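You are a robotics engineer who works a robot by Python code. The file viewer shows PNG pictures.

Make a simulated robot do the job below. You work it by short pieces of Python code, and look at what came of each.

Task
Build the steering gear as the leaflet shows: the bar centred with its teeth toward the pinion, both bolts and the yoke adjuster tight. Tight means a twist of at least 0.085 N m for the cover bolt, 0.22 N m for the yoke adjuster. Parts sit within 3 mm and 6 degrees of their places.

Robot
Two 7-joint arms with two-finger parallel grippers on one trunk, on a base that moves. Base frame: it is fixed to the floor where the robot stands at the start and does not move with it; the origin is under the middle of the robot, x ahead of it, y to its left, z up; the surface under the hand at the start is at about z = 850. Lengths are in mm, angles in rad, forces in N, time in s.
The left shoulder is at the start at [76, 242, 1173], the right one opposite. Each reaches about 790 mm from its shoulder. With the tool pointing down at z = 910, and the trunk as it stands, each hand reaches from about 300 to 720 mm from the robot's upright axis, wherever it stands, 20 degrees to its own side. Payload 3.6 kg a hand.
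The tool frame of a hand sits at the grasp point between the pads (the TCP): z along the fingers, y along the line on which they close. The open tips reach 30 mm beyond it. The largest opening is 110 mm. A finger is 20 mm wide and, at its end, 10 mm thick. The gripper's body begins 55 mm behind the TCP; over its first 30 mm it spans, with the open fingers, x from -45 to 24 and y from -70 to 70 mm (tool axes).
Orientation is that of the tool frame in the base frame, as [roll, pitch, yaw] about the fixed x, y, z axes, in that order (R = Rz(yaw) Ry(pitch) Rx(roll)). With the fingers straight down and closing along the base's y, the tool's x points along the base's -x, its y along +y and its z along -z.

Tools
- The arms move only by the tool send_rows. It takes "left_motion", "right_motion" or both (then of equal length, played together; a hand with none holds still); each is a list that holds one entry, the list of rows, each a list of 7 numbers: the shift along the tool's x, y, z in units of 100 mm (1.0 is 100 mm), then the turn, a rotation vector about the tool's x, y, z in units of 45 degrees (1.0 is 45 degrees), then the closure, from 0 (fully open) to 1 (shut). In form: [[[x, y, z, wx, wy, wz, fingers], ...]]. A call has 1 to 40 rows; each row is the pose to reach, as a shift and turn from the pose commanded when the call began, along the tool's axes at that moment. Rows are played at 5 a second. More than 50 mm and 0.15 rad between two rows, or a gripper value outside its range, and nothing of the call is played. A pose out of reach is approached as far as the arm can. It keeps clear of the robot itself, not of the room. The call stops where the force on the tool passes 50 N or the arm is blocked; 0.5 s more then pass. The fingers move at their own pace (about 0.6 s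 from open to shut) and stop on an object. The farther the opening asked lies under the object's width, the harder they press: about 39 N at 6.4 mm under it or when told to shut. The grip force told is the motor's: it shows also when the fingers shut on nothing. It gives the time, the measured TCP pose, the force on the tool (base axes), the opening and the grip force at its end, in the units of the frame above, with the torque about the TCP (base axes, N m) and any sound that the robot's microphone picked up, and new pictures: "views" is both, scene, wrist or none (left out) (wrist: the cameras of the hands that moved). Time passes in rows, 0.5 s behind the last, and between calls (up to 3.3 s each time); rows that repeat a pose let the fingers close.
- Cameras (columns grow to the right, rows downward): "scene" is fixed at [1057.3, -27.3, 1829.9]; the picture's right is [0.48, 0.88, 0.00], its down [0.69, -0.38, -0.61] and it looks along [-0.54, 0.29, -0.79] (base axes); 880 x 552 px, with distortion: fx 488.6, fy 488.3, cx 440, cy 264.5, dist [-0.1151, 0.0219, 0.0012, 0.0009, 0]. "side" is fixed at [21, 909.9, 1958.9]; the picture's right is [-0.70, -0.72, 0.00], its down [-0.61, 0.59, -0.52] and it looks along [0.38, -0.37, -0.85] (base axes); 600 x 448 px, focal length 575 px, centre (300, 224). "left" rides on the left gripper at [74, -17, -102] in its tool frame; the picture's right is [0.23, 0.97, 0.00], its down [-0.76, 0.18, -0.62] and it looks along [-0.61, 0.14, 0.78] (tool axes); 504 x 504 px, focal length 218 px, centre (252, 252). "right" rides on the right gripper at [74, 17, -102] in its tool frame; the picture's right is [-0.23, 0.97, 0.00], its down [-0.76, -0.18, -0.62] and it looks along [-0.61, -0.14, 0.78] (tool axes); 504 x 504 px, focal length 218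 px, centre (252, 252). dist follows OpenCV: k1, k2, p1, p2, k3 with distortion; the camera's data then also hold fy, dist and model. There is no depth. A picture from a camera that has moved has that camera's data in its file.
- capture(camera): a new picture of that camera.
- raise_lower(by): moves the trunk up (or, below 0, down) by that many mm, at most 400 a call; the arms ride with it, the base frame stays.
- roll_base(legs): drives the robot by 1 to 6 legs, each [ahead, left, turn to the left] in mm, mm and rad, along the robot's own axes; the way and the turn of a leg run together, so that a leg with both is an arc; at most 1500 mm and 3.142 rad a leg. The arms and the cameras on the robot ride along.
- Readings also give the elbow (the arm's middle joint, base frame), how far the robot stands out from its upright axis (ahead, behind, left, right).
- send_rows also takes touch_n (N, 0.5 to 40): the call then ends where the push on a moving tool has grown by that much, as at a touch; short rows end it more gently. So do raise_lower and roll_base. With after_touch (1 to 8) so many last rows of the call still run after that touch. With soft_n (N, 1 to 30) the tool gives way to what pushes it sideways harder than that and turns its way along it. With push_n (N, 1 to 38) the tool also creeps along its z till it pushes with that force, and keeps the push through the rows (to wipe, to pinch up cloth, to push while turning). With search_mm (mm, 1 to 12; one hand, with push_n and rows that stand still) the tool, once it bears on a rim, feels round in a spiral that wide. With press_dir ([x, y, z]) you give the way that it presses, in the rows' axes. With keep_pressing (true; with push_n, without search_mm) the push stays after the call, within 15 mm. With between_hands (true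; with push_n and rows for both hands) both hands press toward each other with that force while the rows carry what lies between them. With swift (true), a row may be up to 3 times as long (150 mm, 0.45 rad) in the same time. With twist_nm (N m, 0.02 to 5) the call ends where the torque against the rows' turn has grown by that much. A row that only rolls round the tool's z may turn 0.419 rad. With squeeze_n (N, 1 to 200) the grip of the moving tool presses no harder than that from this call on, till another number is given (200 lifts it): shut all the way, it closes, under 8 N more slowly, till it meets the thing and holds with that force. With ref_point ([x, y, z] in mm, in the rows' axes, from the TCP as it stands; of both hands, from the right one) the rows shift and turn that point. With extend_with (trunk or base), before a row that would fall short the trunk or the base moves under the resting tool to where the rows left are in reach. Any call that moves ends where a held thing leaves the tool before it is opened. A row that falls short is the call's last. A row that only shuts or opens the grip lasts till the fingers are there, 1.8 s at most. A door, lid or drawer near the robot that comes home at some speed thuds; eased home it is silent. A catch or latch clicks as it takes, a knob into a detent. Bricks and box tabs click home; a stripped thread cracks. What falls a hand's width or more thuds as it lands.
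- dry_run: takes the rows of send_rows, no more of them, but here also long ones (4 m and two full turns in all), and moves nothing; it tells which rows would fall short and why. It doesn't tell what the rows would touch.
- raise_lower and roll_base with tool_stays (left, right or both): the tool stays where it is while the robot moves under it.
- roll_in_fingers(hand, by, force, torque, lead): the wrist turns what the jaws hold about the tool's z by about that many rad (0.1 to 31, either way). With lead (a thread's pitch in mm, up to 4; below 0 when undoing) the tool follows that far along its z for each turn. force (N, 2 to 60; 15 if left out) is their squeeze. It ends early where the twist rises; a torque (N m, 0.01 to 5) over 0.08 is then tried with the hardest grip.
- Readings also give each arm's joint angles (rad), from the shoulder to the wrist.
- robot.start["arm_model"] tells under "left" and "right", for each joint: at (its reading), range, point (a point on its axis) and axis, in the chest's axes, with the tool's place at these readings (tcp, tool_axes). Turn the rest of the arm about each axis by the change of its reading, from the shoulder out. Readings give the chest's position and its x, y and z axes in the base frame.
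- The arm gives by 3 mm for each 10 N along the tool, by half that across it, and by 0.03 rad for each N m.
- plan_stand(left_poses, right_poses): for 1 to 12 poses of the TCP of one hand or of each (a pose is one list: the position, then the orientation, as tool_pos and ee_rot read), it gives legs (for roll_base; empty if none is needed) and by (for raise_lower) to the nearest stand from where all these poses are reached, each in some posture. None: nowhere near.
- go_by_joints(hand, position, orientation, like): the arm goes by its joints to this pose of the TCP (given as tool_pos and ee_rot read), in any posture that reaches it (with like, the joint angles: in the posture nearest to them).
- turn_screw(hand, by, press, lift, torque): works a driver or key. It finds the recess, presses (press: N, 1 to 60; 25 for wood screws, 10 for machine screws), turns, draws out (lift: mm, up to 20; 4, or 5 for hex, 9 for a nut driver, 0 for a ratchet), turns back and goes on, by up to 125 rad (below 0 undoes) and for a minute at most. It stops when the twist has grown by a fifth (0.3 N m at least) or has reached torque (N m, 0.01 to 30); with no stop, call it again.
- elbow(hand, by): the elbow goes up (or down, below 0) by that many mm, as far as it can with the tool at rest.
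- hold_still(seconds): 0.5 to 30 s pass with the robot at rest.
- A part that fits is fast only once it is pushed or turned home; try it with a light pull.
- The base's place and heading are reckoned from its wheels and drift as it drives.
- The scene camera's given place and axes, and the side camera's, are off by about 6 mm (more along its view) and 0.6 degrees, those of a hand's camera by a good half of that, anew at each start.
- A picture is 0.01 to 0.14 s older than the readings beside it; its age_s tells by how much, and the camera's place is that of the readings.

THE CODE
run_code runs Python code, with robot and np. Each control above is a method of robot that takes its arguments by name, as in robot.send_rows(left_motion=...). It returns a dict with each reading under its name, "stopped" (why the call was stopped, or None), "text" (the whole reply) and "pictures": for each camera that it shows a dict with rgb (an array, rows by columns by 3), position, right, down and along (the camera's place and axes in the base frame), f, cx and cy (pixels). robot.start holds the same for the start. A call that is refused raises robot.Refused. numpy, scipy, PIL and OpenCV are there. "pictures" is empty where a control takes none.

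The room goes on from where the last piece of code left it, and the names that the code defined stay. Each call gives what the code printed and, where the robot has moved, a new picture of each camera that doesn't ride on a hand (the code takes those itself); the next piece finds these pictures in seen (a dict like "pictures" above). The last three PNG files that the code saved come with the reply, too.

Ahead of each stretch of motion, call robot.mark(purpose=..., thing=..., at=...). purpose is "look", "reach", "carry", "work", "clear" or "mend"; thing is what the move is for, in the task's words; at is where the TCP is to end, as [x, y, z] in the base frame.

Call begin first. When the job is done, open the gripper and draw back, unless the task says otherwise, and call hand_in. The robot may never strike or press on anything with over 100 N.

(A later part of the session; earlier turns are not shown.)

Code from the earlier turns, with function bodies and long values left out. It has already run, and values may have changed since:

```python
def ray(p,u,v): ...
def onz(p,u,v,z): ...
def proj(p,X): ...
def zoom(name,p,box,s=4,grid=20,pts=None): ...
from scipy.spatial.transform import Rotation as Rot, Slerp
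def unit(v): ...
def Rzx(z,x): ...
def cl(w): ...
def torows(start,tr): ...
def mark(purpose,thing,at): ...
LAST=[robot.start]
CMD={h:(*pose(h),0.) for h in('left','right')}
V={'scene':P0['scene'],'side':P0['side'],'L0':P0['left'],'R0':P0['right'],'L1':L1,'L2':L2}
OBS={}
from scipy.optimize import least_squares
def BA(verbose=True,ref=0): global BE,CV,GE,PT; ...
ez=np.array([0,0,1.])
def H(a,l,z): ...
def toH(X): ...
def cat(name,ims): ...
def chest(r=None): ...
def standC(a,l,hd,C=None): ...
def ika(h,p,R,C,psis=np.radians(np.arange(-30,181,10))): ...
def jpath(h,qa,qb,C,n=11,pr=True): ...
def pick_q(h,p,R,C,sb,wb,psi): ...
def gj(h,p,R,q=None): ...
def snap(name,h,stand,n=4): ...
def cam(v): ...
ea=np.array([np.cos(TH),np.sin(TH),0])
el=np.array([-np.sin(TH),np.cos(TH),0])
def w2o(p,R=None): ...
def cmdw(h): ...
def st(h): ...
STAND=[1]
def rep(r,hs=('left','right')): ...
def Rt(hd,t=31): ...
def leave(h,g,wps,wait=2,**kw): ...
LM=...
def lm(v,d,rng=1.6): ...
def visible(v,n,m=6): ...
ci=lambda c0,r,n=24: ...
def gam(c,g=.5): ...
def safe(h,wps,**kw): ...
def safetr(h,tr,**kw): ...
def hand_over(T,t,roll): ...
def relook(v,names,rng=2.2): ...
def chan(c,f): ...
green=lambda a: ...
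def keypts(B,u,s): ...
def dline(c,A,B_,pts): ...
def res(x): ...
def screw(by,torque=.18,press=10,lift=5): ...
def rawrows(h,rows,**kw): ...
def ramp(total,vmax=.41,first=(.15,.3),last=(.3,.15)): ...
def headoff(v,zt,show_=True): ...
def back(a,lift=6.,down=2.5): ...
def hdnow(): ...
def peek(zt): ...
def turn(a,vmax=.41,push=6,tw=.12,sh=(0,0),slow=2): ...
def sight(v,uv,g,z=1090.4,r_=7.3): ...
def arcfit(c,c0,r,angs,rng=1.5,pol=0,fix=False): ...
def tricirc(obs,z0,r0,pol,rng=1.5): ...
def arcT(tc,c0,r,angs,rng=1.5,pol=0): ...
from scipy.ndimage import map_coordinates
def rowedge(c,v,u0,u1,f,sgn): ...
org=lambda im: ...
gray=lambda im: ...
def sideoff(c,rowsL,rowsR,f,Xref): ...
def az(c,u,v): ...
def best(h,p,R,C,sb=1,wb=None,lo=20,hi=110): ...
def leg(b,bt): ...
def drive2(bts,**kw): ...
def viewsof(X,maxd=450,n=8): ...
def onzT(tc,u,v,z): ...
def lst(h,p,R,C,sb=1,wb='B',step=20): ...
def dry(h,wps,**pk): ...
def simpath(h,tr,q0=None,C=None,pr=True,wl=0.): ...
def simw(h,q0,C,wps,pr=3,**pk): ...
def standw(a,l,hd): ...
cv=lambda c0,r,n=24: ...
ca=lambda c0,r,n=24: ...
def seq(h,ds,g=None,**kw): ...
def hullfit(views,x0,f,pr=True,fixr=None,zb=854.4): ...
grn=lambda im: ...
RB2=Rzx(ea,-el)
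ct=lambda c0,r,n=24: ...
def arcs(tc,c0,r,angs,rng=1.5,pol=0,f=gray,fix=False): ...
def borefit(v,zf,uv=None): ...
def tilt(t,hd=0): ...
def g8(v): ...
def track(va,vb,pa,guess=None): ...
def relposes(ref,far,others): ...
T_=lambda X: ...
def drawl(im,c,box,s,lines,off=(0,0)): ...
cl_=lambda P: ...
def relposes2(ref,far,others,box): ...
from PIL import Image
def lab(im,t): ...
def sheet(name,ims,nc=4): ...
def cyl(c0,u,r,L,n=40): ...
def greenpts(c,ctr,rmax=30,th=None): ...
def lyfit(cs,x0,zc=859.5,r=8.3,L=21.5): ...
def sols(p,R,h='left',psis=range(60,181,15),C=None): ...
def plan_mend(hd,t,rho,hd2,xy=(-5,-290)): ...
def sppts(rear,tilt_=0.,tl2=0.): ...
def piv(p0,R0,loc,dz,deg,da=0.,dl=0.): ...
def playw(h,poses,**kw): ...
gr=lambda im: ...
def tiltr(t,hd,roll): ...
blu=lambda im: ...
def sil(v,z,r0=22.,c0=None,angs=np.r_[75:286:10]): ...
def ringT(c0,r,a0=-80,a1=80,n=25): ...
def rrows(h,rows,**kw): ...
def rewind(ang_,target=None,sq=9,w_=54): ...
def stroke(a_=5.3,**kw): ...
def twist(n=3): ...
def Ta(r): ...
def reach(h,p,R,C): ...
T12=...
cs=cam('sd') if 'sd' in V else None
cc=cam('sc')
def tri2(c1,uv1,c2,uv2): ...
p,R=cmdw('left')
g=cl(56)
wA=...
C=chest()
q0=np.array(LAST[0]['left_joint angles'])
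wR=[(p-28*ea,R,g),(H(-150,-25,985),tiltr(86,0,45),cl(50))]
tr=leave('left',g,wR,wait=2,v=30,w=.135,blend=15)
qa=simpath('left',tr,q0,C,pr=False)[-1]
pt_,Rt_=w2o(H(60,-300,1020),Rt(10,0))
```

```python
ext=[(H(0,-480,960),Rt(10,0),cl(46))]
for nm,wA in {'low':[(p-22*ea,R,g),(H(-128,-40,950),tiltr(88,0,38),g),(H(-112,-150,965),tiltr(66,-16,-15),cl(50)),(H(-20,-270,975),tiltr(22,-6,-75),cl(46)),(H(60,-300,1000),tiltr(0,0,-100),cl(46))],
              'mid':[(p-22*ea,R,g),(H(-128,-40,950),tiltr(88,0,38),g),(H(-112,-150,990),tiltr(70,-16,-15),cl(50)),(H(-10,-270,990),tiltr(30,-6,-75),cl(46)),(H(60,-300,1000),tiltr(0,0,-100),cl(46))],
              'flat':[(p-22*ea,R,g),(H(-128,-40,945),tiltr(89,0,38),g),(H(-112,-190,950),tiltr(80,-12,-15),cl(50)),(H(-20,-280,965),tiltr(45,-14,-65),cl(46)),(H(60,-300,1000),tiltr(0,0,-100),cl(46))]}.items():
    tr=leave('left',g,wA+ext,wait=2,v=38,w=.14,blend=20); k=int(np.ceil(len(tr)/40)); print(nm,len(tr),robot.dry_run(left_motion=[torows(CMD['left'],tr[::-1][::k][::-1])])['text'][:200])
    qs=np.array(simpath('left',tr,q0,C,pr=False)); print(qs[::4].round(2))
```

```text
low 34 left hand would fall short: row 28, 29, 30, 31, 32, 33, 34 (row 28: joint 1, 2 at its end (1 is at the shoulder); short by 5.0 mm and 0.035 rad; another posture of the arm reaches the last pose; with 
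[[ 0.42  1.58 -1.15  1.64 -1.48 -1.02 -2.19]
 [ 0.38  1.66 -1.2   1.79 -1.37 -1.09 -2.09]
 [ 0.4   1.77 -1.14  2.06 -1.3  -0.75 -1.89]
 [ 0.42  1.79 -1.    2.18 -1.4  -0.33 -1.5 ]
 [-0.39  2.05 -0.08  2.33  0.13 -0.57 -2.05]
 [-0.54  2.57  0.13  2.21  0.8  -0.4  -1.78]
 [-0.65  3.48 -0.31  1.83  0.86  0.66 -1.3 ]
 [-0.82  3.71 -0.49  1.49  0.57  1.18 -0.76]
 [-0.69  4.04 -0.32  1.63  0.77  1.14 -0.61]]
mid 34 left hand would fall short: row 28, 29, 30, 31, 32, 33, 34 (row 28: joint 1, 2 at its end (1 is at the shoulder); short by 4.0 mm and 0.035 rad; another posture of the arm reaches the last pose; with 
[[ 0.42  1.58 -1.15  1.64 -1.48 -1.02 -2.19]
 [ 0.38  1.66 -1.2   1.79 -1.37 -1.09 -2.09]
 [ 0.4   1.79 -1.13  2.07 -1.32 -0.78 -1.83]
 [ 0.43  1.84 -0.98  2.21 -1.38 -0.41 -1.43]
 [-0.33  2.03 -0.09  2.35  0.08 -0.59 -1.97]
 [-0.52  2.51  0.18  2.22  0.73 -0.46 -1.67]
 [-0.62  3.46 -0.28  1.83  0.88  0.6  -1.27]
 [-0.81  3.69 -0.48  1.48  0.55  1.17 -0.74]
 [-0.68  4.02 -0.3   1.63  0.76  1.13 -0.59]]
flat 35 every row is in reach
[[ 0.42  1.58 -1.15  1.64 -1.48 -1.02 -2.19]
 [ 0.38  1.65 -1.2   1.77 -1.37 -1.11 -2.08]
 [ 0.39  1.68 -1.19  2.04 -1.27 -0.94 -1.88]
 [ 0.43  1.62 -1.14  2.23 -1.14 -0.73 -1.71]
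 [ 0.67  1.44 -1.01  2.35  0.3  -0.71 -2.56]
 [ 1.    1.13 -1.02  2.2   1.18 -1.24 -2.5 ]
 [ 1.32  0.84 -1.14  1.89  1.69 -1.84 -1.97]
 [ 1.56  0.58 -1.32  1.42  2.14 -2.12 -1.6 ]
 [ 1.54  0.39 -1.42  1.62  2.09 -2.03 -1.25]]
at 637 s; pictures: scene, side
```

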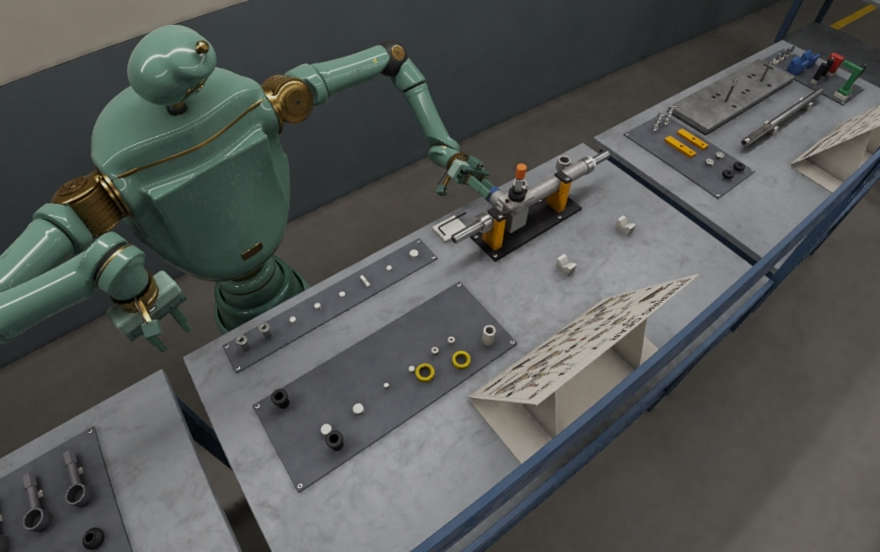

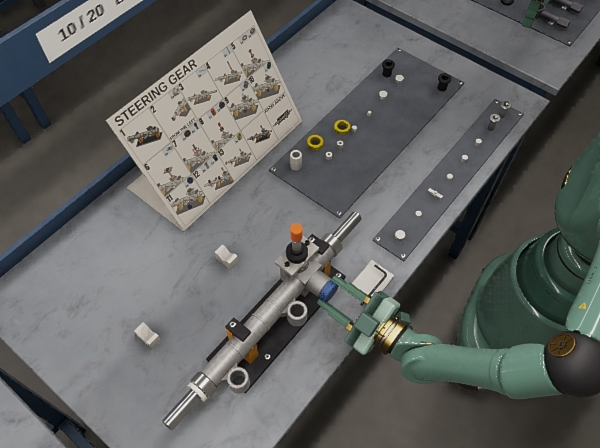

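```python
C1=standC(-440,-470,-29)
for k,p_,R_ in (('bb2',T12['bb2'],Rt(-20,0)),('sl1',T12['sl1'],Rt(-20,0)),('e1',T12['e1'],Rt(0,0)),('e2',T12['e2'],Rt(20,0)),('e2d',T12['e2d'],Rt(20,0))):
    print(k)
    for x in ika('left',*w2o(p_,R_),C1,np.radians([70,90,110])):
        if x[4]>-.1 and x[3][0]>.3: print('   ',x[0],x[1],x[2],x[3].round(2),'m %.2f'%x[4],toH(x[5]).round())
C3=standC(-440,130,0)
for l_ in (420,335):
    print('ring L',l_)
    for x in ika('left',*w2o(H(-18.9,l_,945),Rzx(-el,ez)),C3,np.radians([60,80,100])):
        if x[4]>-.1 and x[3][0]>0: print('   ',x[0],x[1],x[2],x[3].round(2),'m %.2f'%x[4],toH(x[5]).round())
```

```text
bb2
    70 1 A [ 1.49  0.23 -1.23  0.8   1.85 -1.96 -1.83] m 0.63 [  31. -411. 1108.]
    70 1 B [ 1.49  0.23 -1.23  0.8  -2.58  1.96  0.02] m 0.29 [  31. -411. 1108.]
    90 1 A [ 1.62  0.25 -1.59  0.8   2.07 -1.77 -1.9 ] m 0.65 [  37. -409. 1139.]
    90 1 B [ 1.62  0.25 -1.59  0.8  -2.16  1.77  0.15] m 0.65 [  37. -409. 1139.]
    110 1 A [ 1.75  0.22 -1.94  0.8   2.32 -1.58 -1.99] m 0.55 [  36. -415. 1170.]
    110 1 B [ 1.75  0.22 -1.94  0.8  -1.76  1.58  0.21] m 0.62 [  36. -415. 1170.]
sl1
    70 1 A [ 1.37  0.11 -1.4   1.75  2.   -2.18 -0.67] m 0.51 [   6. -439. 1068.]
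    70 1 B [ 1.37  0.11 -1.4   1.75 -2.67  2.18  0.94] m 0.19 [   6. -439. 1068.]
    90 1 A [ 1.63  0.12 -1.67  1.75  2.01 -1.79 -0.81] m 0.52 [  22. -444. 1139.]
    90 1 B [ 1.63  0.12 -1.67  1.75 -2.24  1.79  1.21] m 0.52 [  22. -444. 1139.]
    110 1 A [ 1.88  0.07 -1.93  1.75  2.08 -1.43 -0.96] m 0.47 [  13. -458. 1210.]
    110 1 B [ 1.88  0.07 -1.93  1.75 -1.88  1.43  1.36] m 0.47 [  13. -458. 1210.]
e1
    70 2 A [ 1.96  2.39 -1.41  1.76  2.43 -2.49 -2.34] m 0.18 [-319.    2. 1129.]
    70 2 B [ 1.96  2.39 -1.41  1.76 -2.66  2.49 -1.15] m 0.18 [-319.    2. 1129.]
    90 2 A [ 1.62  2.43 -1.41  1.76  2.34 -2.02 -2.64] m 0.14 [-334.    1. 1201.]
    90 2 B [ 1.62  2.43 -1.41  1.76 -2.14  2.02 -0.85] m 0.14 [-334.    1. 1201.]
    110 2 A [ 1.29  2.47 -1.43  1.76  2.38 -1.64 -2.88] m 0.10 [-327.  -13. 1273.]
    110 2 B [ 1.29  2.47 -1.43  1.76 -1.75  1.64 -0.72] m 0.10 [-327.  -13. 1273.]
e2
    70 2 A [ 1.81  2.07 -1.29  0.78  2.09 -2.24 -2.83] m 0.17 [-224.   10. 1170.]
    70 2 B [ 1.81  2.07 -1.29  0.78 -2.66  2.24 -1.3 ] m 0.20 [-224.   10. 1170.]
    90 2 A [ 1.56  2.09 -1.39  0.78  2.29 -2.03 -2.94] m 0.06 [-230.   10. 1200.]
    90 2 B [ 1.56  2.09 -1.39  0.78 -2.21  2.03 -1.15] m 0.47 [-230.   10. 1200.]
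    110 2 A [ 1.31  2.11 -1.5   0.78  2.51 -1.84 -3.06] m -0.06 [-226.    5. 1230.]
    110 2 B [ 1.31  2.11 -1.5   0.78 -1.8   1.84 -1.08] m 0.45 [-226.    5. 1230.]
e2d
    70 2 A [ 1.97  2.09 -1.45  0.81  1.99 -2.13 -2.89] m 0.11 [-228.   10. 1146.]
    70 2 B [ 1.97  2.09 -1.45  0.81 -2.62  2.13 -1.22] m 0.24 [-228.   10. 1146.]
    90 2 A [ 1.71  2.1  -1.55  0.81  2.2  -1.93 -2.98] m 0.02 [-233.   11. 1177.]
    90 2 B [ 1.71  2.1  -1.55  0.81 -2.19  1.93 -1.09] m 0.47 [-233.   11. 1177.]
    110 2 A [ 1.44  2.1  -1.64  0.81  2.43 -1.73 -3.09] m -0.09 [-228.    9. 1208.]
    110 2 B [ 1.44  2.1  -1.64  0.81 -1.78  1.74 -1.02] m 0.47 [-228.    9. 1208.]
ring L 420
    60 1 B [ 0.37  0.86 -0.22  1.45 -1.29  1.87 -2.2 ] m 0.80 [-288.  598.  974.]
    80 1 B [ 0.53  1.06 -0.62  1.45 -0.94  1.7  -2.33] m 0.67 [-278.  631. 1025.]
    100 1 A [ 0.95  1.19 -1.27  1.45 -2.78 -1.62  1.58] m 0.08 [-254.  646. 1079.]
    100 1 B [ 0.95  1.19 -1.27  1.45 -0.61  1.62 -2.53] m 0.48 [-254.  646. 1079.]
ring L 335
    60 1 A [ 0.39  0.82 -0.38  1.64  2.86 -1.53  2.02] m -0.00 [-283.  588.  965.]
    60 1 B [ 0.39  0.82 -0.38  1.64 -1.17  1.53 -2.02] m 0.87 [-283.  588.  965.]
    80 1 B [ 0.62  1.03 -0.81  1.64 -0.79  1.35 -2.19] m 0.81 [-263.  623. 1021.]
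    100 1 A [ 1.1   1.13 -1.48  1.64 -2.84 -1.27  1.4 ] m 0.02 [-231.  637. 1081.]
    100 1 B [ 1.1   1.13 -1.48  1.64 -0.41  1.27 -2.45] m 0.55 [-231.  637. 1081.]
at 637 s; pictures: none, as the robot has not moved
```

```python
st('left'); C=chest(); q0=np.array(LAST[0]['left_joint angles']); p,R=cmdw('left'); g=cl(56)
rg=np.array(robot.start['arm_model']['left']['range'])
res_=[]
for z2 in (950,965):
  for t2 in (85,75):
    for y2 in (-15,-28):
      for t3,y3 in ((55,-28),(45,-40),(35,-30)):
        wA=[(p-28*ea,R,g),(H(-130,-45,946),tiltr(89,-3,38),g),(H(-112,-190,z2),tiltr(t2,y2,-15),cl(50)),(H(-20,-285,z2+18),tiltr(t3,y3,-75),cl(46)),(H(60,-300,1000),tiltr(0,0,-100),cl(46))]
        tr=leave('left',g,wA,wait=2,v=38,w=.14,blend=14)
        qs=np.array(simpath('left',tr,q0,C,pr=False)); m=np.minimum(qs-rg[:,0],rg[:,1]-qs).min()
        print(z2,t2,y2,t3,y3,len(tr),'m %.2f'%m,qs[-1].round(2),'maxstep %.2f'%np.abs(np.diff(qs,axis=0)).max())
```

```text
H cmd [-102.23    0.34  945.41] meas [-102.35    0.04  946.  ] F(a,l,z) [0.26 2.99 0.3 ] T [-0.35 -0.08 -0.04]
950 85 -15 55 -28 31 m 0.21 [ 1.68  0.6  -1.51  1.39  2.18 -1.97 -1.71] maxstep 0.45
950 85 -15 45 -40 32 m -0.32 [ 1.69  0.6  -1.51  1.39  2.18 -1.97 -1.71] maxstep 0.73
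950 85 -15 35 -30 31 m 0.05 [ 1.61  0.59 -1.39  1.39  2.16 -2.06 -1.66] maxstep 0.54
950 85 -28 55 -28 32 m 0.24 [ 1.77  0.6  -1.65  1.39  2.21 -1.85 -1.77] maxstep 0.79
950 85 -28 45 -40 33 m -0.45 [ 1.91  0.58 -1.87  1.39  2.28 -1.69 -1.86] maxstep 1.67
950 85 -28 35 -30 32 m -0.12 [ 1.61  0.59 -1.39  1.39  2.16 -2.06 -1.66] maxstep 0.92
950 75 -15 55 -28 31 m 0.13 [ 1.61  0.59 -1.39  1.39  2.16 -2.06 -1.66] maxstep 0.46
950 75 -15 45 -40 31 m -0.38 [ 1.59  0.59 -1.36  1.39  2.15 -2.09 -1.65] maxstep 0.79
950 75 -15 35 -30 30 m -0.06 [ 1.56  0.58 -1.3   1.39  2.15 -2.14 -1.63] maxstep 0.59
950 75 -28 55 -28 32 m 0.05 [ 1.68  0.6  -1.5   1.39  2.18 -1.98 -1.7 ] maxstep 1.08
950 75 -28 45 -40 32 m -0.94 [-0.81  3.5  -0.38  1.39  0.34  1.13 -0.66] maxstep 1.27
950 75 -28 35 -30 31 m -1.06 [-0.88  3.63 -0.59  1.39  0.53  1.25 -0.82] maxstep 1.24
965 85 -15 55 -28 31 m 0.16 [ 1.64  0.59 -1.44  1.39  2.17 -2.02 -1.68] maxstep 0.49
965 85 -15 45 -40 32 m -0.32 [ 1.62  0.59 -1.41  1.39  2.16 -2.05 -1.67] maxstep 0.78
965 85 -15 35 -30 31 m 0.02 [ 1.58  0.59 -1.34  1.39  2.15 -2.1  -1.64] maxstep 0.56
965 85 -28 55 -28 32 m 0.15 [ 1.69  0.6  -1.52  1.39  2.18 -1.95 -1.72] maxstep 0.89
965 85 -28 45 -40 33 m -0.59 [ 1.6   0.59 -1.37  1.39  2.16 -2.08 -1.65] maxstep 1.80
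965 85 -28 35 -30 32 m -0.20 [ 1.54  0.58 -1.27  1.39  2.14 -2.17 -1.61] maxstep 0.97
965 75 -15 55 -28 31 m 0.07 [ 1.57  0.58 -1.31  1.39  2.15 -2.13 -1.63] maxstep 0.49
965 75 -15 45 -40 31 m -0.41 [ 1.53  0.57 -1.26  1.39  2.14 -2.18 -1.61] maxstep 0.84
965 75 -15 35 -30 30 m -0.09 [ 1.52  0.57 -1.24  1.39  2.14 -2.19 -1.6 ] maxstep 0.62
965 75 -28 55 -28 32 m -0.14 [ 1.54  0.58 -1.27  1.39  2.14 -2.17 -1.61] maxstep 1.27
965 75 -28 45 -40 32 m -0.81 [-0.77  3.37 -0.2   1.39  0.11  1.04 -0.47] maxstep 0.89
965 75 -28 35 -30 31 m -0.97 [-0.82  3.53 -0.42  1.39  0.38  1.15 -0.69] maxstep 0.86
at 637 s; pictures: none, as the robot has not moved
```

```python
mark('clear','yoke adjuster',H(-138,-3,947))
tr=leave('left',g,[(p-18*ea,R,g),(H(-138,-3,947),tiltr(90,0,35),g)],wait=2,v=14,w=.1,blend=6)
r=safetr('left',tr,squeeze_n=200)
C=chest(); q=np.array(LAST[0]['left_joint angles']); print('elbow',LAST[0]['left_elbow'])
for x in ika('left',CMD['left'][0],CMD['left'][1],C,np.radians(np.arange(85,126,5))):
    if x[2]=='A' and x[3][0]>-.3 and x[4]>-.1: print(x[0],x[1],x[3].round(2),x[5].round())
snap('L177','left',5)
zoom('a.png',gam(V['L177'],.7),(200,140,310,250),s=8,grid=0)
```

```text
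t 639.9 stopped: None
  left [273.9 529.9 946.5] F [0.2, 0.5, 0.8] mean None T [-0.02, -0.01, -0.01] w 56.4 gf 0.0 q [0.365, 1.66, -1.211, 1.707, -1.393, -1.168, -1.806]
   H cmd [-138.   -3.  947.] meas [-135.93   -4.21  946.5 ] F(a,l,z) [0.26 0.47 0.8 ] T [-0.02 -0.01 -0.01]
elbow [-64.5, 453.6, 1189.1]
120 2 [ 2.06  1.79 -2.66  1.7  -1.77 -0.87 -1.8 ] [-115.  435. 1144.]
125 2 [ 1.89  1.74 -2.55  1.7  -1.67 -0.94 -1.81] [-104.  441. 1157.]
at 640 s; pictures: scene, side, a.png
```

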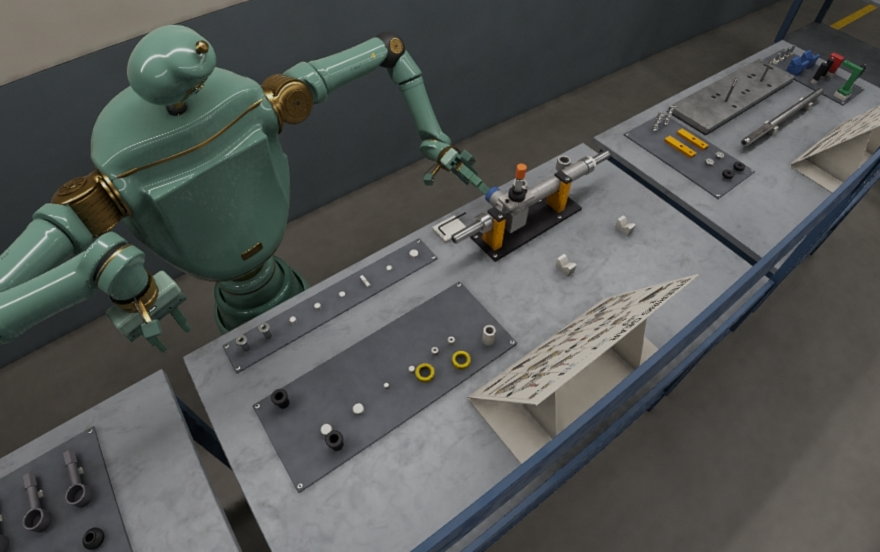

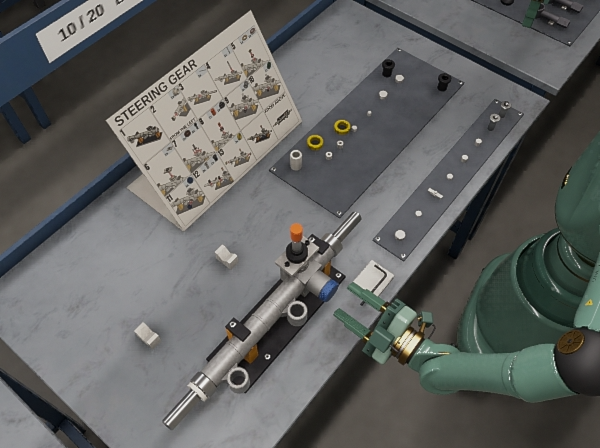

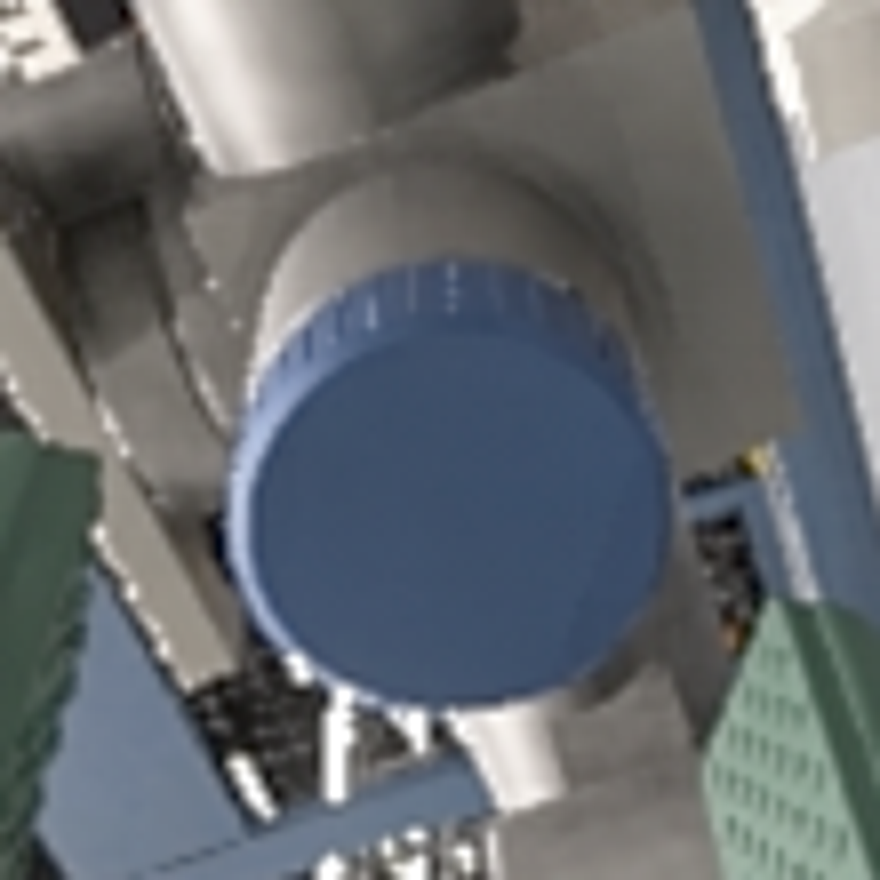

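```python
mark('reach','black bush',H(60,-300,1010))
r=robot.elbow(hand='left',by=-28); LAST[0]=r; rep(r,['left']); st('left'); print(r['left_elbow'])
g=cl(46)
wA=[(H(-142,-30,968),tiltr(88,0,22),cl(54)),(H(-105,-130,1030),tiltr(66,-14,-20),cl(50)),(H(20,-260,1015),tiltr(18,-4,-78),g),(H(60,-300,1010),tiltr(0,0,-100),g)]
print(dry('left',wA+[(H(0,-480,960),Rt(10,0),g)],v=36,w=.135,blend=20))
q=simw('left',np.array(LAST[0]['left_joint angles']),chest(),wA,v=36,blend=20)
```

```text
t 641.8 stopped: None
  left [272.1 532.  947.3] F [-0.4, -0.1, -0.1] mean None T [-0.02, 0.01, -0.01] w 56.4 gf 0.1 q [0.757, 1.662, -1.564, 1.712, -1.443, -1.122, -1.812]
   H cmd [-138.   -3.  947.] meas [-137.51   -1.94  947.3 ] F(a,l,z) [-0.41 -0.05 -0.1 ] T [-0.02  0.01 -0.01]
[-74.1, 452.6, 1183.3]
(30, 'left hand would fall short: row 24, 25, 26, 27, 28, 29, 30 (row 24: joint 1, 2 at its end (1 is at the shoulder); short by 9.0 mm and 0.017 rad; another posture of the ar')
25 margins [ 0.39 -0.9   1.    0.21  1.15  1.74  1.2 ] end [-0.76  3.46 -0.32  1.39  0.25  1.12 -0.6 ] elb [-175. -400. 1345.]
at 642 s; pictures: scene, side
```

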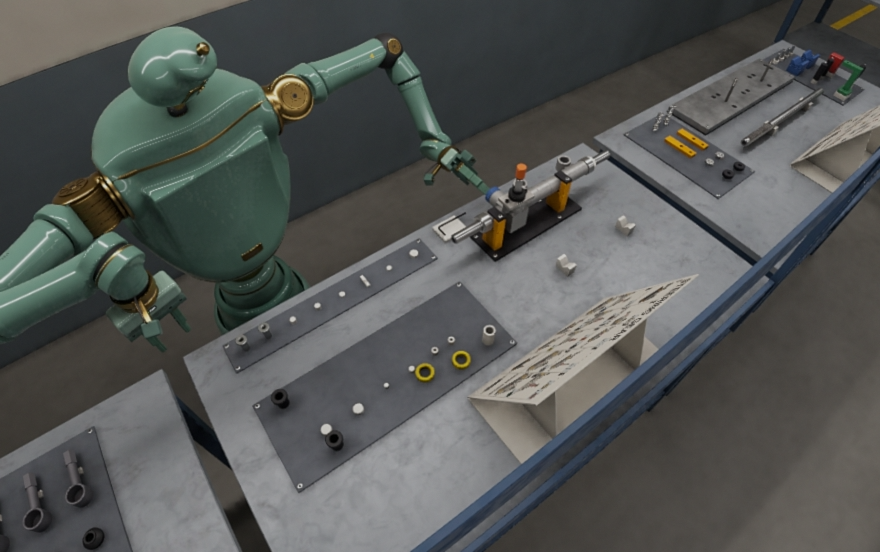

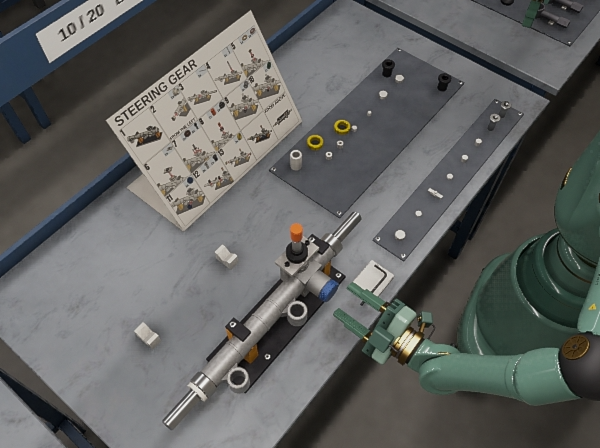

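```python
C=chest(); qa=np.array(LAST[0]['left_joint angles'])
for tgt in ((H(-145,-45,995),tiltr(84,-3,12)),(H(-130,-80,1015),tiltr(78,-7,0))):
    pt_,Rt_=w2o(*tgt)
    for x in ika('left',pt_,Rt_,C,np.radians([105,110,115,120])):
        if x[2]=='A' and x[3][0]>1.3 and x[4]>0.02:
            qb=x[3]; print(x[0],qb.round(2),jpath('left',qa,qb,C,pr=False))
            simw('left',qb,C,wA[1:],v=36,blend=20)
```

```text
105 [ 1.91  1.99 -2.27  1.99 -2.17 -0.42 -1.31] (np.float64(15.799245255773188), np.float64(948.1978314838387))
22 margins [1.08 0.58 0.32 0.21 0.4  0.79 1.71] end [ 1.65  0.59 -1.41  1.39 -2.35  2.07  0.08] elb [-191. -159. 1170.]
110 [ 1.77  1.95 -2.19  1.99 -2.   -0.49 -1.41] (np.float64(12.871916116763444), np.float64(948.1978314838387))
22 margins [1.21 0.61 0.4  0.21 0.4  0.82 1.6 ] end [ 1.68  0.6  -1.45  1.39 -2.31  2.04  0.1 ] elb [-191. -158. 1176.]
115 [ 1.6   1.91 -2.09  1.99 -1.86 -0.56 -1.47] (np.float64(9.77738986033773), np.float64(948.1978314838387))
22 margins [1.27 0.64 0.5  0.21 0.4  0.85 1.54] end [ 1.7   0.6  -1.48  1.39 -2.27  2.01  0.12] elb [-191. -158. 1181.]
120 [ 1.4   1.88 -1.95  1.99 -1.75 -0.65 -1.51] (np.float64(7.106174718374643), np.float64(948.1978314838387))
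22 margins [1.25 0.66 0.64 0.21 0.41 0.88 1.5 ] end [ 1.72  0.6  -1.52  1.39 -2.24  1.99  0.13] elb [-192. -158. 1185.]
105 [ 1.72  1.95 -2.04  2.11 -2.23 -0.23 -1.07] (np.float64(7.382822806856024), np.float64(948.1978314838387))
21 margins [1.27 0.62 0.56 0.21 0.39 0.76 1.96] end [ 1.63  0.59 -1.37  1.39 -2.39  2.1   0.06] elb [-191. -160. 1165.]
110 [ 1.54  1.93 -1.91  2.11 -1.99 -0.31 -1.24] (np.float64(9.336909438444891), np.float64(948.1978314838387))
21 margins [1.29 0.64 0.68 0.21 0.4  0.83 1.78] end [ 1.68  0.6  -1.46  1.39 -2.3   2.03  0.11] elb [-191. -158. 1177.]
115 [ 1.33  1.91 -1.76  2.11 -1.82 -0.39 -1.33] (np.float64(9.579924217423436), np.float64(948.1978314838387))
21 margins [1.25 0.66 0.83 0.21 0.41 0.87 1.69] end [ 1.71  0.6  -1.51  1.39 -2.24  1.99  0.13] elb [-192. -158. 1185.]
at 642 s; pictures: none, as the robot has not moved
```

```python
pt_,Rt_=w2o(H(-145,-45,995),tiltr(84,-3,12)); qb=[x for x in ika('left',pt_,Rt_,C,np.radians([111])) if x[2]=='A' and x[3][0]>1.3][0][3]
r=gj('left',pt_,Rt_,qb); st('left')
d_=dry('left',wA[1:]+[(H(0,-480,960),Rt(10,0),g)],v=36,w=.135,blend=20); print(d_)
if 'every row' in d_[1]:
    r=safe('left',wA[1:],v=36,w=.135,blend=20)
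```

```text
t 643.9 stopped: None
  left [269.2 488.7 995.4] F [0.8, -0.5, -0.3] mean None T [0.02, 0.0, 0.01] w 56.4 gf 0.1 q [1.679, 1.923, -2.142, 1.986, -1.911, -0.532, -1.461]
   H cmd [-145.  -45.  995.] meas [-144.62  -44.75  995.4 ] F(a,l,z) [ 0.73 -0.59 -0.3 ] T [ 0.02 -0.    0.01]
(27, 'every row is in reach')
t 648.9 stopped: None
  left [ 498.1  254.2 1009.9] F [-0.4, -0.5, 0.9] mean None T [0.0, -0.01, -0.01] w 46.3 gf 0.0 q [1.693, 0.597, -1.484, 1.389, -2.265, 2.007, 0.12]
   H cmd [  60. -300. 1010.] meas [  60.31 -300.46 1009.9 ] F(a,l,z) [-0.46 -0.45  0.9 ] T [-0.   -0.01 -0.01]
at 649 s; pictures: scene, side
```

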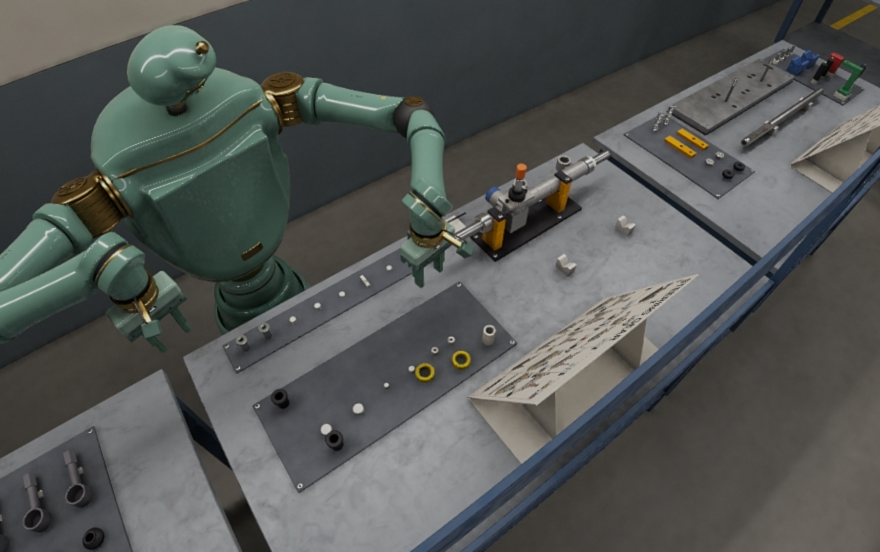

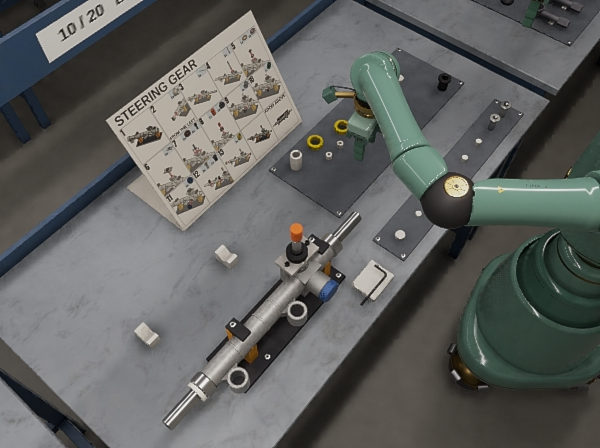

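```python
mark('reach','black bush',H(211.6,-636.8,918))
r=drive2([standw(-443,-470,-29)])
STAND[0]=6; BE[6]=BE[5].copy()
snap('L178','left',6); snap('R101','right',6)
Image.fromarray(V['L178']['rgb']).resize((1008,1008),Image.LANCZOS).save('a.png')
Image.fromarray(V['R101']['rgb']).resize((1008,1008),Image.LANCZOS).save('b.png')
st('left'); st('right')
for v in ('L178','R101'): print(v,[(n,proj(cam(v),PT[n]).round()) for n in LM if n in PT and visible(v,n)])
```

```text
left cmd-meas [-0.64 -0.89 -1.2 ] 0.0065
right cmd-meas [-1.98 -1.43 -1.77] 0.0016
t 651.0 stopped: None
  left [ 620.7    5.5 1011.2] F [0.3, 0.9, 1.3] mean None T [-0.01, -0.02, -0.02] w 46.3 gf 0.2 q [1.693, 0.597, -1.484, 1.391, -2.267, 2.007, 0.12]
  right [ 263.3 -348.8 1101.2] F [0.1, -0.9, 0.4] mean None T [0.01, -0.02, 0.02] w 41.7 gf 0.0 q [1.96, 1.084, -1.471, 2.204, 2.615, -2.178, -1.306]
base [13.2 35.6 -0.4] H [-450.56 -464.07    0.  ] -29.811016025719848
   H cmd [ 157.35 -560.76 1010.  ] meas [ 158.07 -559.93 1011.2 ] F(a,l,z) [0.41 0.86 1.3 ] T [-0.01 -0.02 -0.02]
   H cmd [-234.29 -878.92 1099.43] meas [-232.18 -877.69 1101.2 ] F(a,l,z) [-0.01 -0.91  0.4 ] T [ 0.01 -0.02  0.02]
L178 [('sC', array([401., 211.])), ('tC', array([391., 268.])), ('pg1', array([189., 176.])), ('pg2', array([139., 191.])), ('pg3', array([249., 148.])), ('pg4', array([320., 126.])), ('y1', array([ 37., 178.])), ('y2', array([111., 177.]))]
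R101 [('tC', array([ 89., 106.])), ('tD', array([133., 149.])), ('p3', array([ 28., 232.])), ('p4', array([ 39., 216.])), ('p5', array([ 56., 195.]))]
at 651 s; pictures: scene, side, a.png, b.png
```

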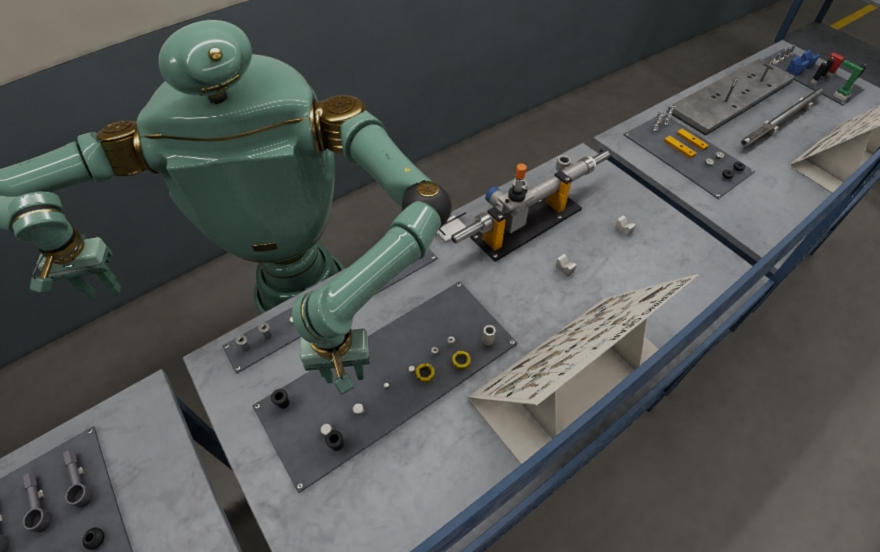

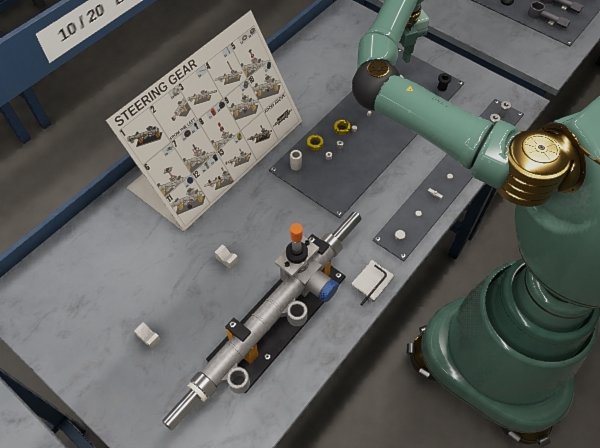

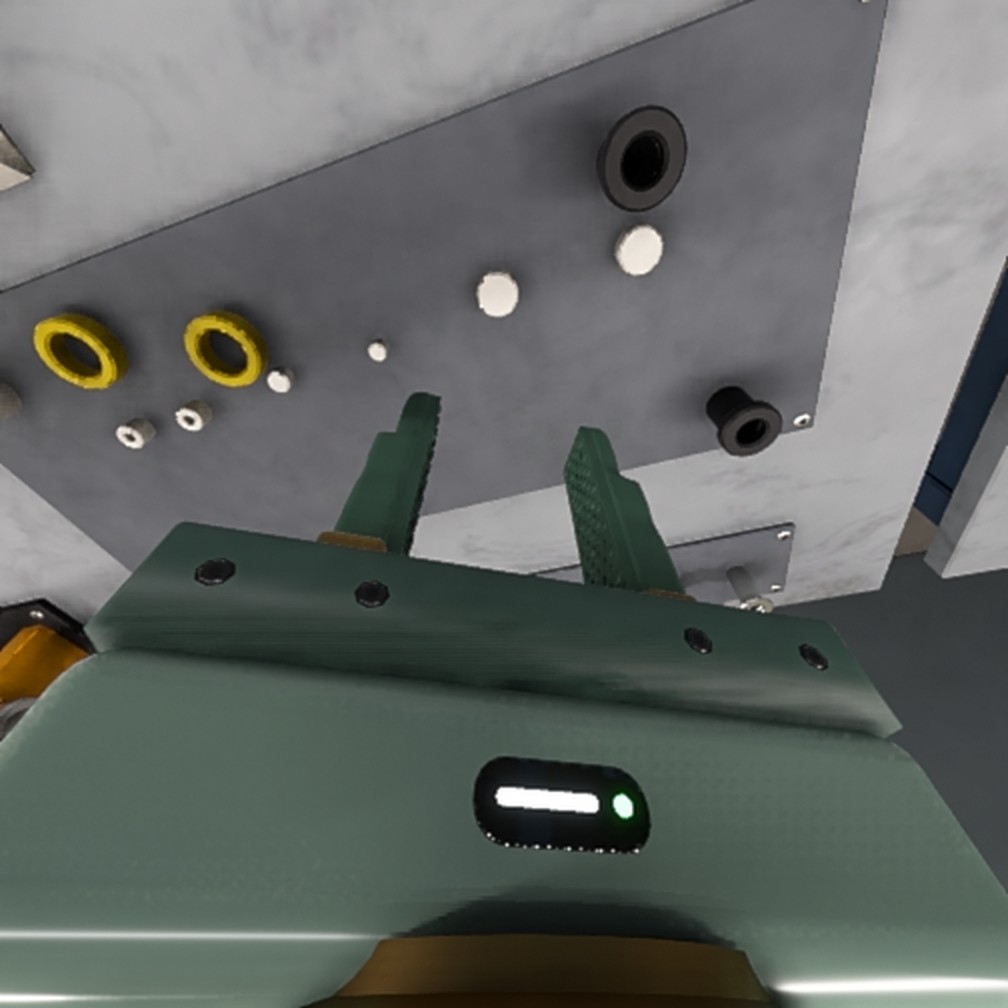

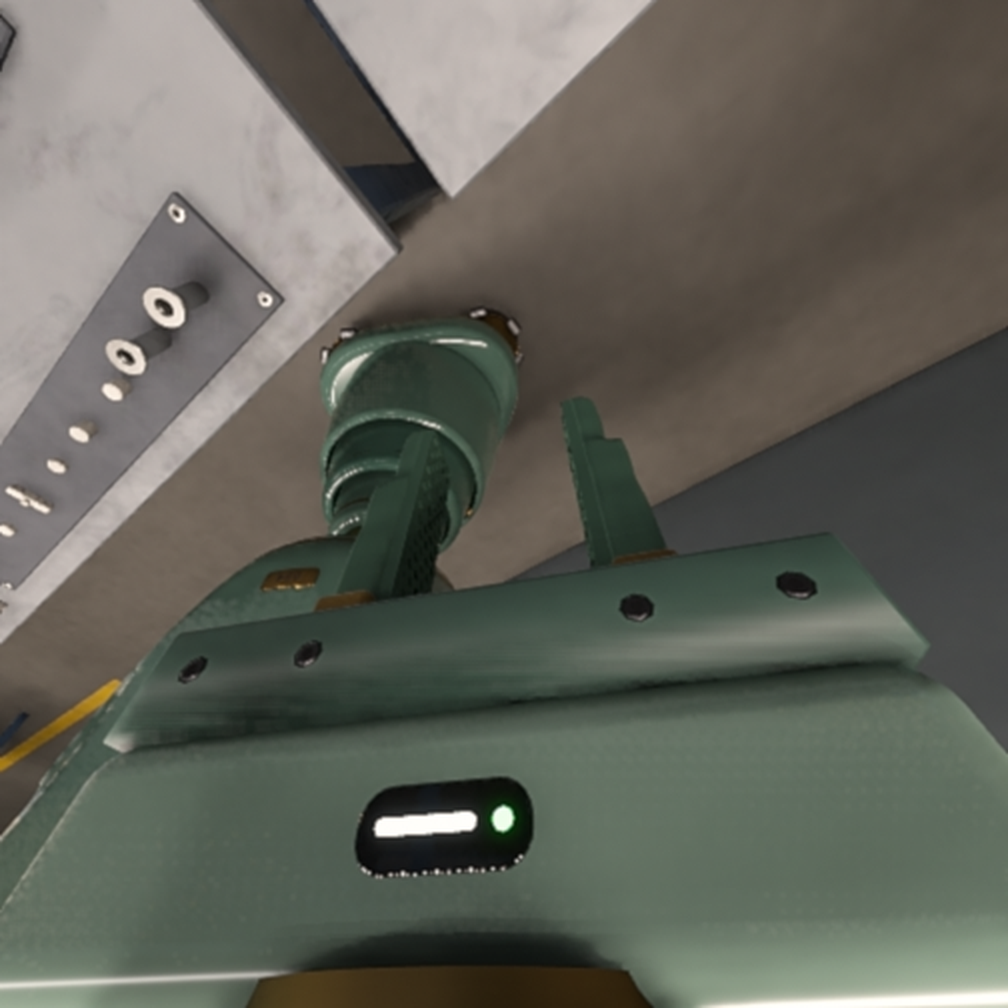

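```python
lm('L178',{'sC':(400.5,210),'pg1':(188.5,175),'pg2':(139.5,190),'pg3':(249,147),'pg4':(319.5,125)},2.2)
lm('R101',{'tC':(88.5,106.5),'tD':(132.5,149.5),'p4':(40.5,215.5),'p5':(56.5,194.5),'p3':(28,232.5)},2.2)
BA(verbose=False); print(BE[5],BE[6]); st('left')
for v in ('L178','R101'):
    print(v,{k[0]:np.round(np.linalg.norm(proj(cam(v),PT[k[0]])-OBS[k][:2] if np.ndim(OBS[k])==1 and len(OBS[k])>=2 and np.isscalar(OBS[k][0]) else proj(cam(v),PT[k[0]])-OBS[k][0]),2) for k in OBS if k[1]==v})
cat('a.png',[zoom(None,gam(V['L178'],.5),(340,180,410,240),s=10,grid=10),zoom(None,gam(V['L178'],.5),(290,45,360,115),s=9,grid=10)])
zoom('b.png',gam(V['R101'],.7),(40,130,115,205),s=11,grid=10)
```

```text
[-1.81  1.32  1.39] [-0.22  0.28  1.24]
   H cmd [ 157.2 -562.  1010. ] meas [ 157.92 -561.18 1011.2 ] F(a,l,z) [0.41 0.86 1.3 ] T [-0.01 -0.02 -0.02]
L178 {'sC': np.float64(0.13), 'pg1': np.float64(0.02), 'pg2': np.float64(0.05), 'pg3': np.float64(0.25), 'pg4': np.float64(0.34)}
R101 {'tC': np.float64(0.11), 'tD': np.float64(0.08), 'p4': np.float64(0.12), 'p5': np.float64(0.07), 'p3': np.float64(0.02)}
at 651 s; pictures: a.png, b.png
```

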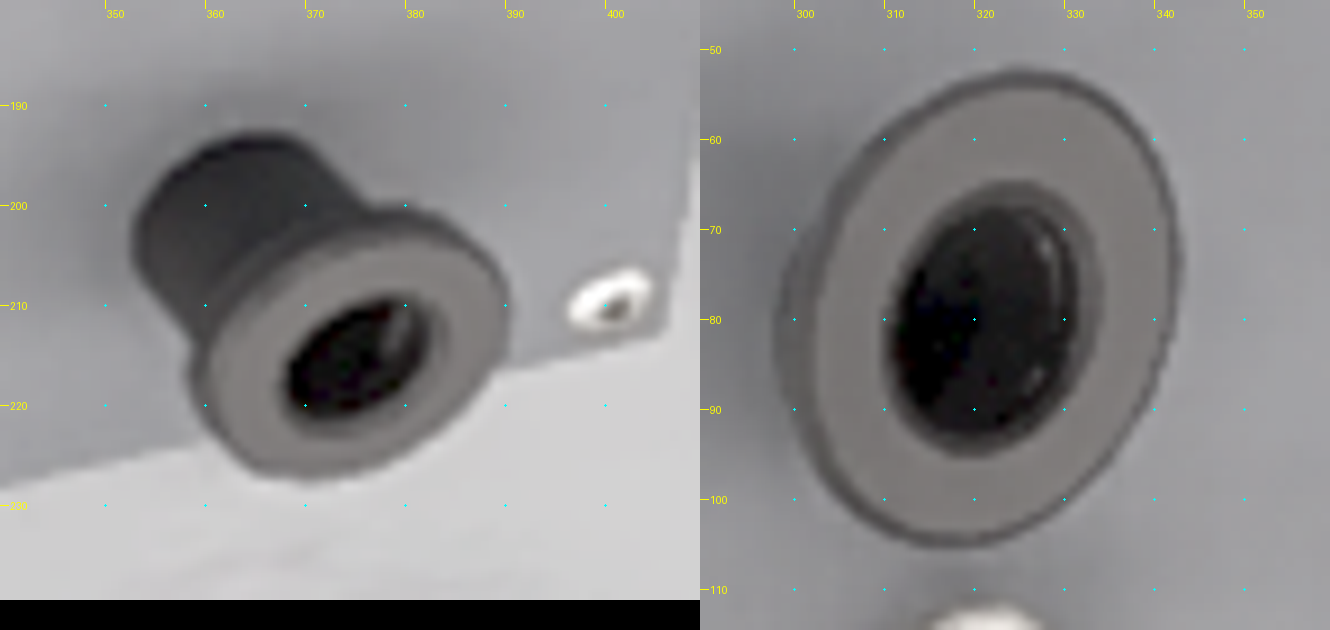

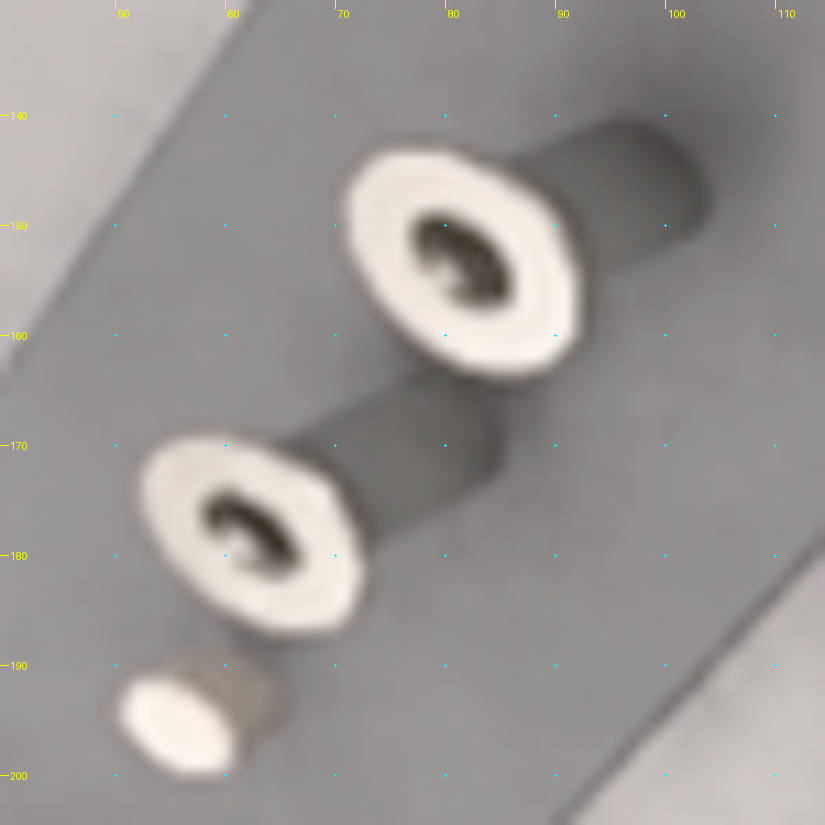

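```python
def arcsW(c,c0,r,angs,rng=1.5,pol=0,f=gray,fix=False):
    g=f(c['rgb'].astype(float)); pts=[]; s=np.arange(-rng,rng+.01,.05)
    for t in np.radians(angs):
        e=np.cos(t)*ea+np.sin(t)*el; uv=proj(c,c0+(r+s)[:,None]*e); pr=map_coordinates(g,[uv[:,1],uv[:,0]],order=3); gr=np.gradient(pr); gr=np.abs(gr) if pol==0 else gr*pol
        pts.append(toH(c0+(r+s[np.argmax(gr)])*e))
    pts=np.array(pts); ff=lambda x: np.linalg.norm(pts[:,:2]-x[:2],axis=1)-(r if fix else x[2])
    x=least_squares(ff,np.r_[toH(c0)[:2],r],loss='soft_l1',f_scale=.15).x; return H(x[0],x[1],c0[2]),round(x[2],2),round(np.std(ff(x)),2)
c=cam('L178'); A360=np.r_[0:360:12]; ims=[]
for nm,c0,box in (('bb1',H(71,-686.5,891.7),(345,180,400,235)),('bb2',H(211.6,-636.8,891.7),(293,48,353,108))):
    a=arcsW(c,c0,9,A360,2,1); a=arcsW(c,a[0],a[1],A360,1,1); print(nm,'inner',toH(a[0]).round(2),a[1:])
    b=arcsW(c,a[0],15.7,A360,.8,-1); print('   outer',toH(b[0]).round(2),b[1:])
    pts=np.vstack([ci(a[0]-1*ez,16.7,30),ci(a[0]-5*ez,16.7,30),ci(a[0]-37*ez,12.3,30)])
    ims.append(zoom(None,gam(c,.5),box,s=14,grid=0,pts=proj(c,pts)))
cat('a.png',ims)
c=cam('R101'); ims=[]
for nm,c0 in (('sl1',H(-97,-699,893.9)),('sl2',H(-97,-644.3,893.9))):
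    b=arcsW(c,c0,13,A360,2.5,-1); b=arcsW(c,b[0],b[1],A360,1,-1); print(nm,toH(b[0]).round(2),b[1:])
```

```text
bb1 inner [  69.66 -686.46  891.7 ] (np.float64(8.13), np.float64(0.44))
   outer [  70.01 -686.36  891.7 ] (np.float64(15.24), np.float64(0.47))
bb2 inner [ 212.04 -637.13  891.7 ] (np.float64(9.75), np.float64(0.09))
   outer [ 212.06 -636.98  891.7 ] (np.float64(15.63), np.float64(0.09))
sl1 [ -98.07 -696.82  893.9 ] (np.float64(12.68), np.float64(0.39))
sl2 [ -97.9  -641.52  893.9 ] (np.float64(12.65), np.float64(0.48))
at 651 s; pictures: a.png
```

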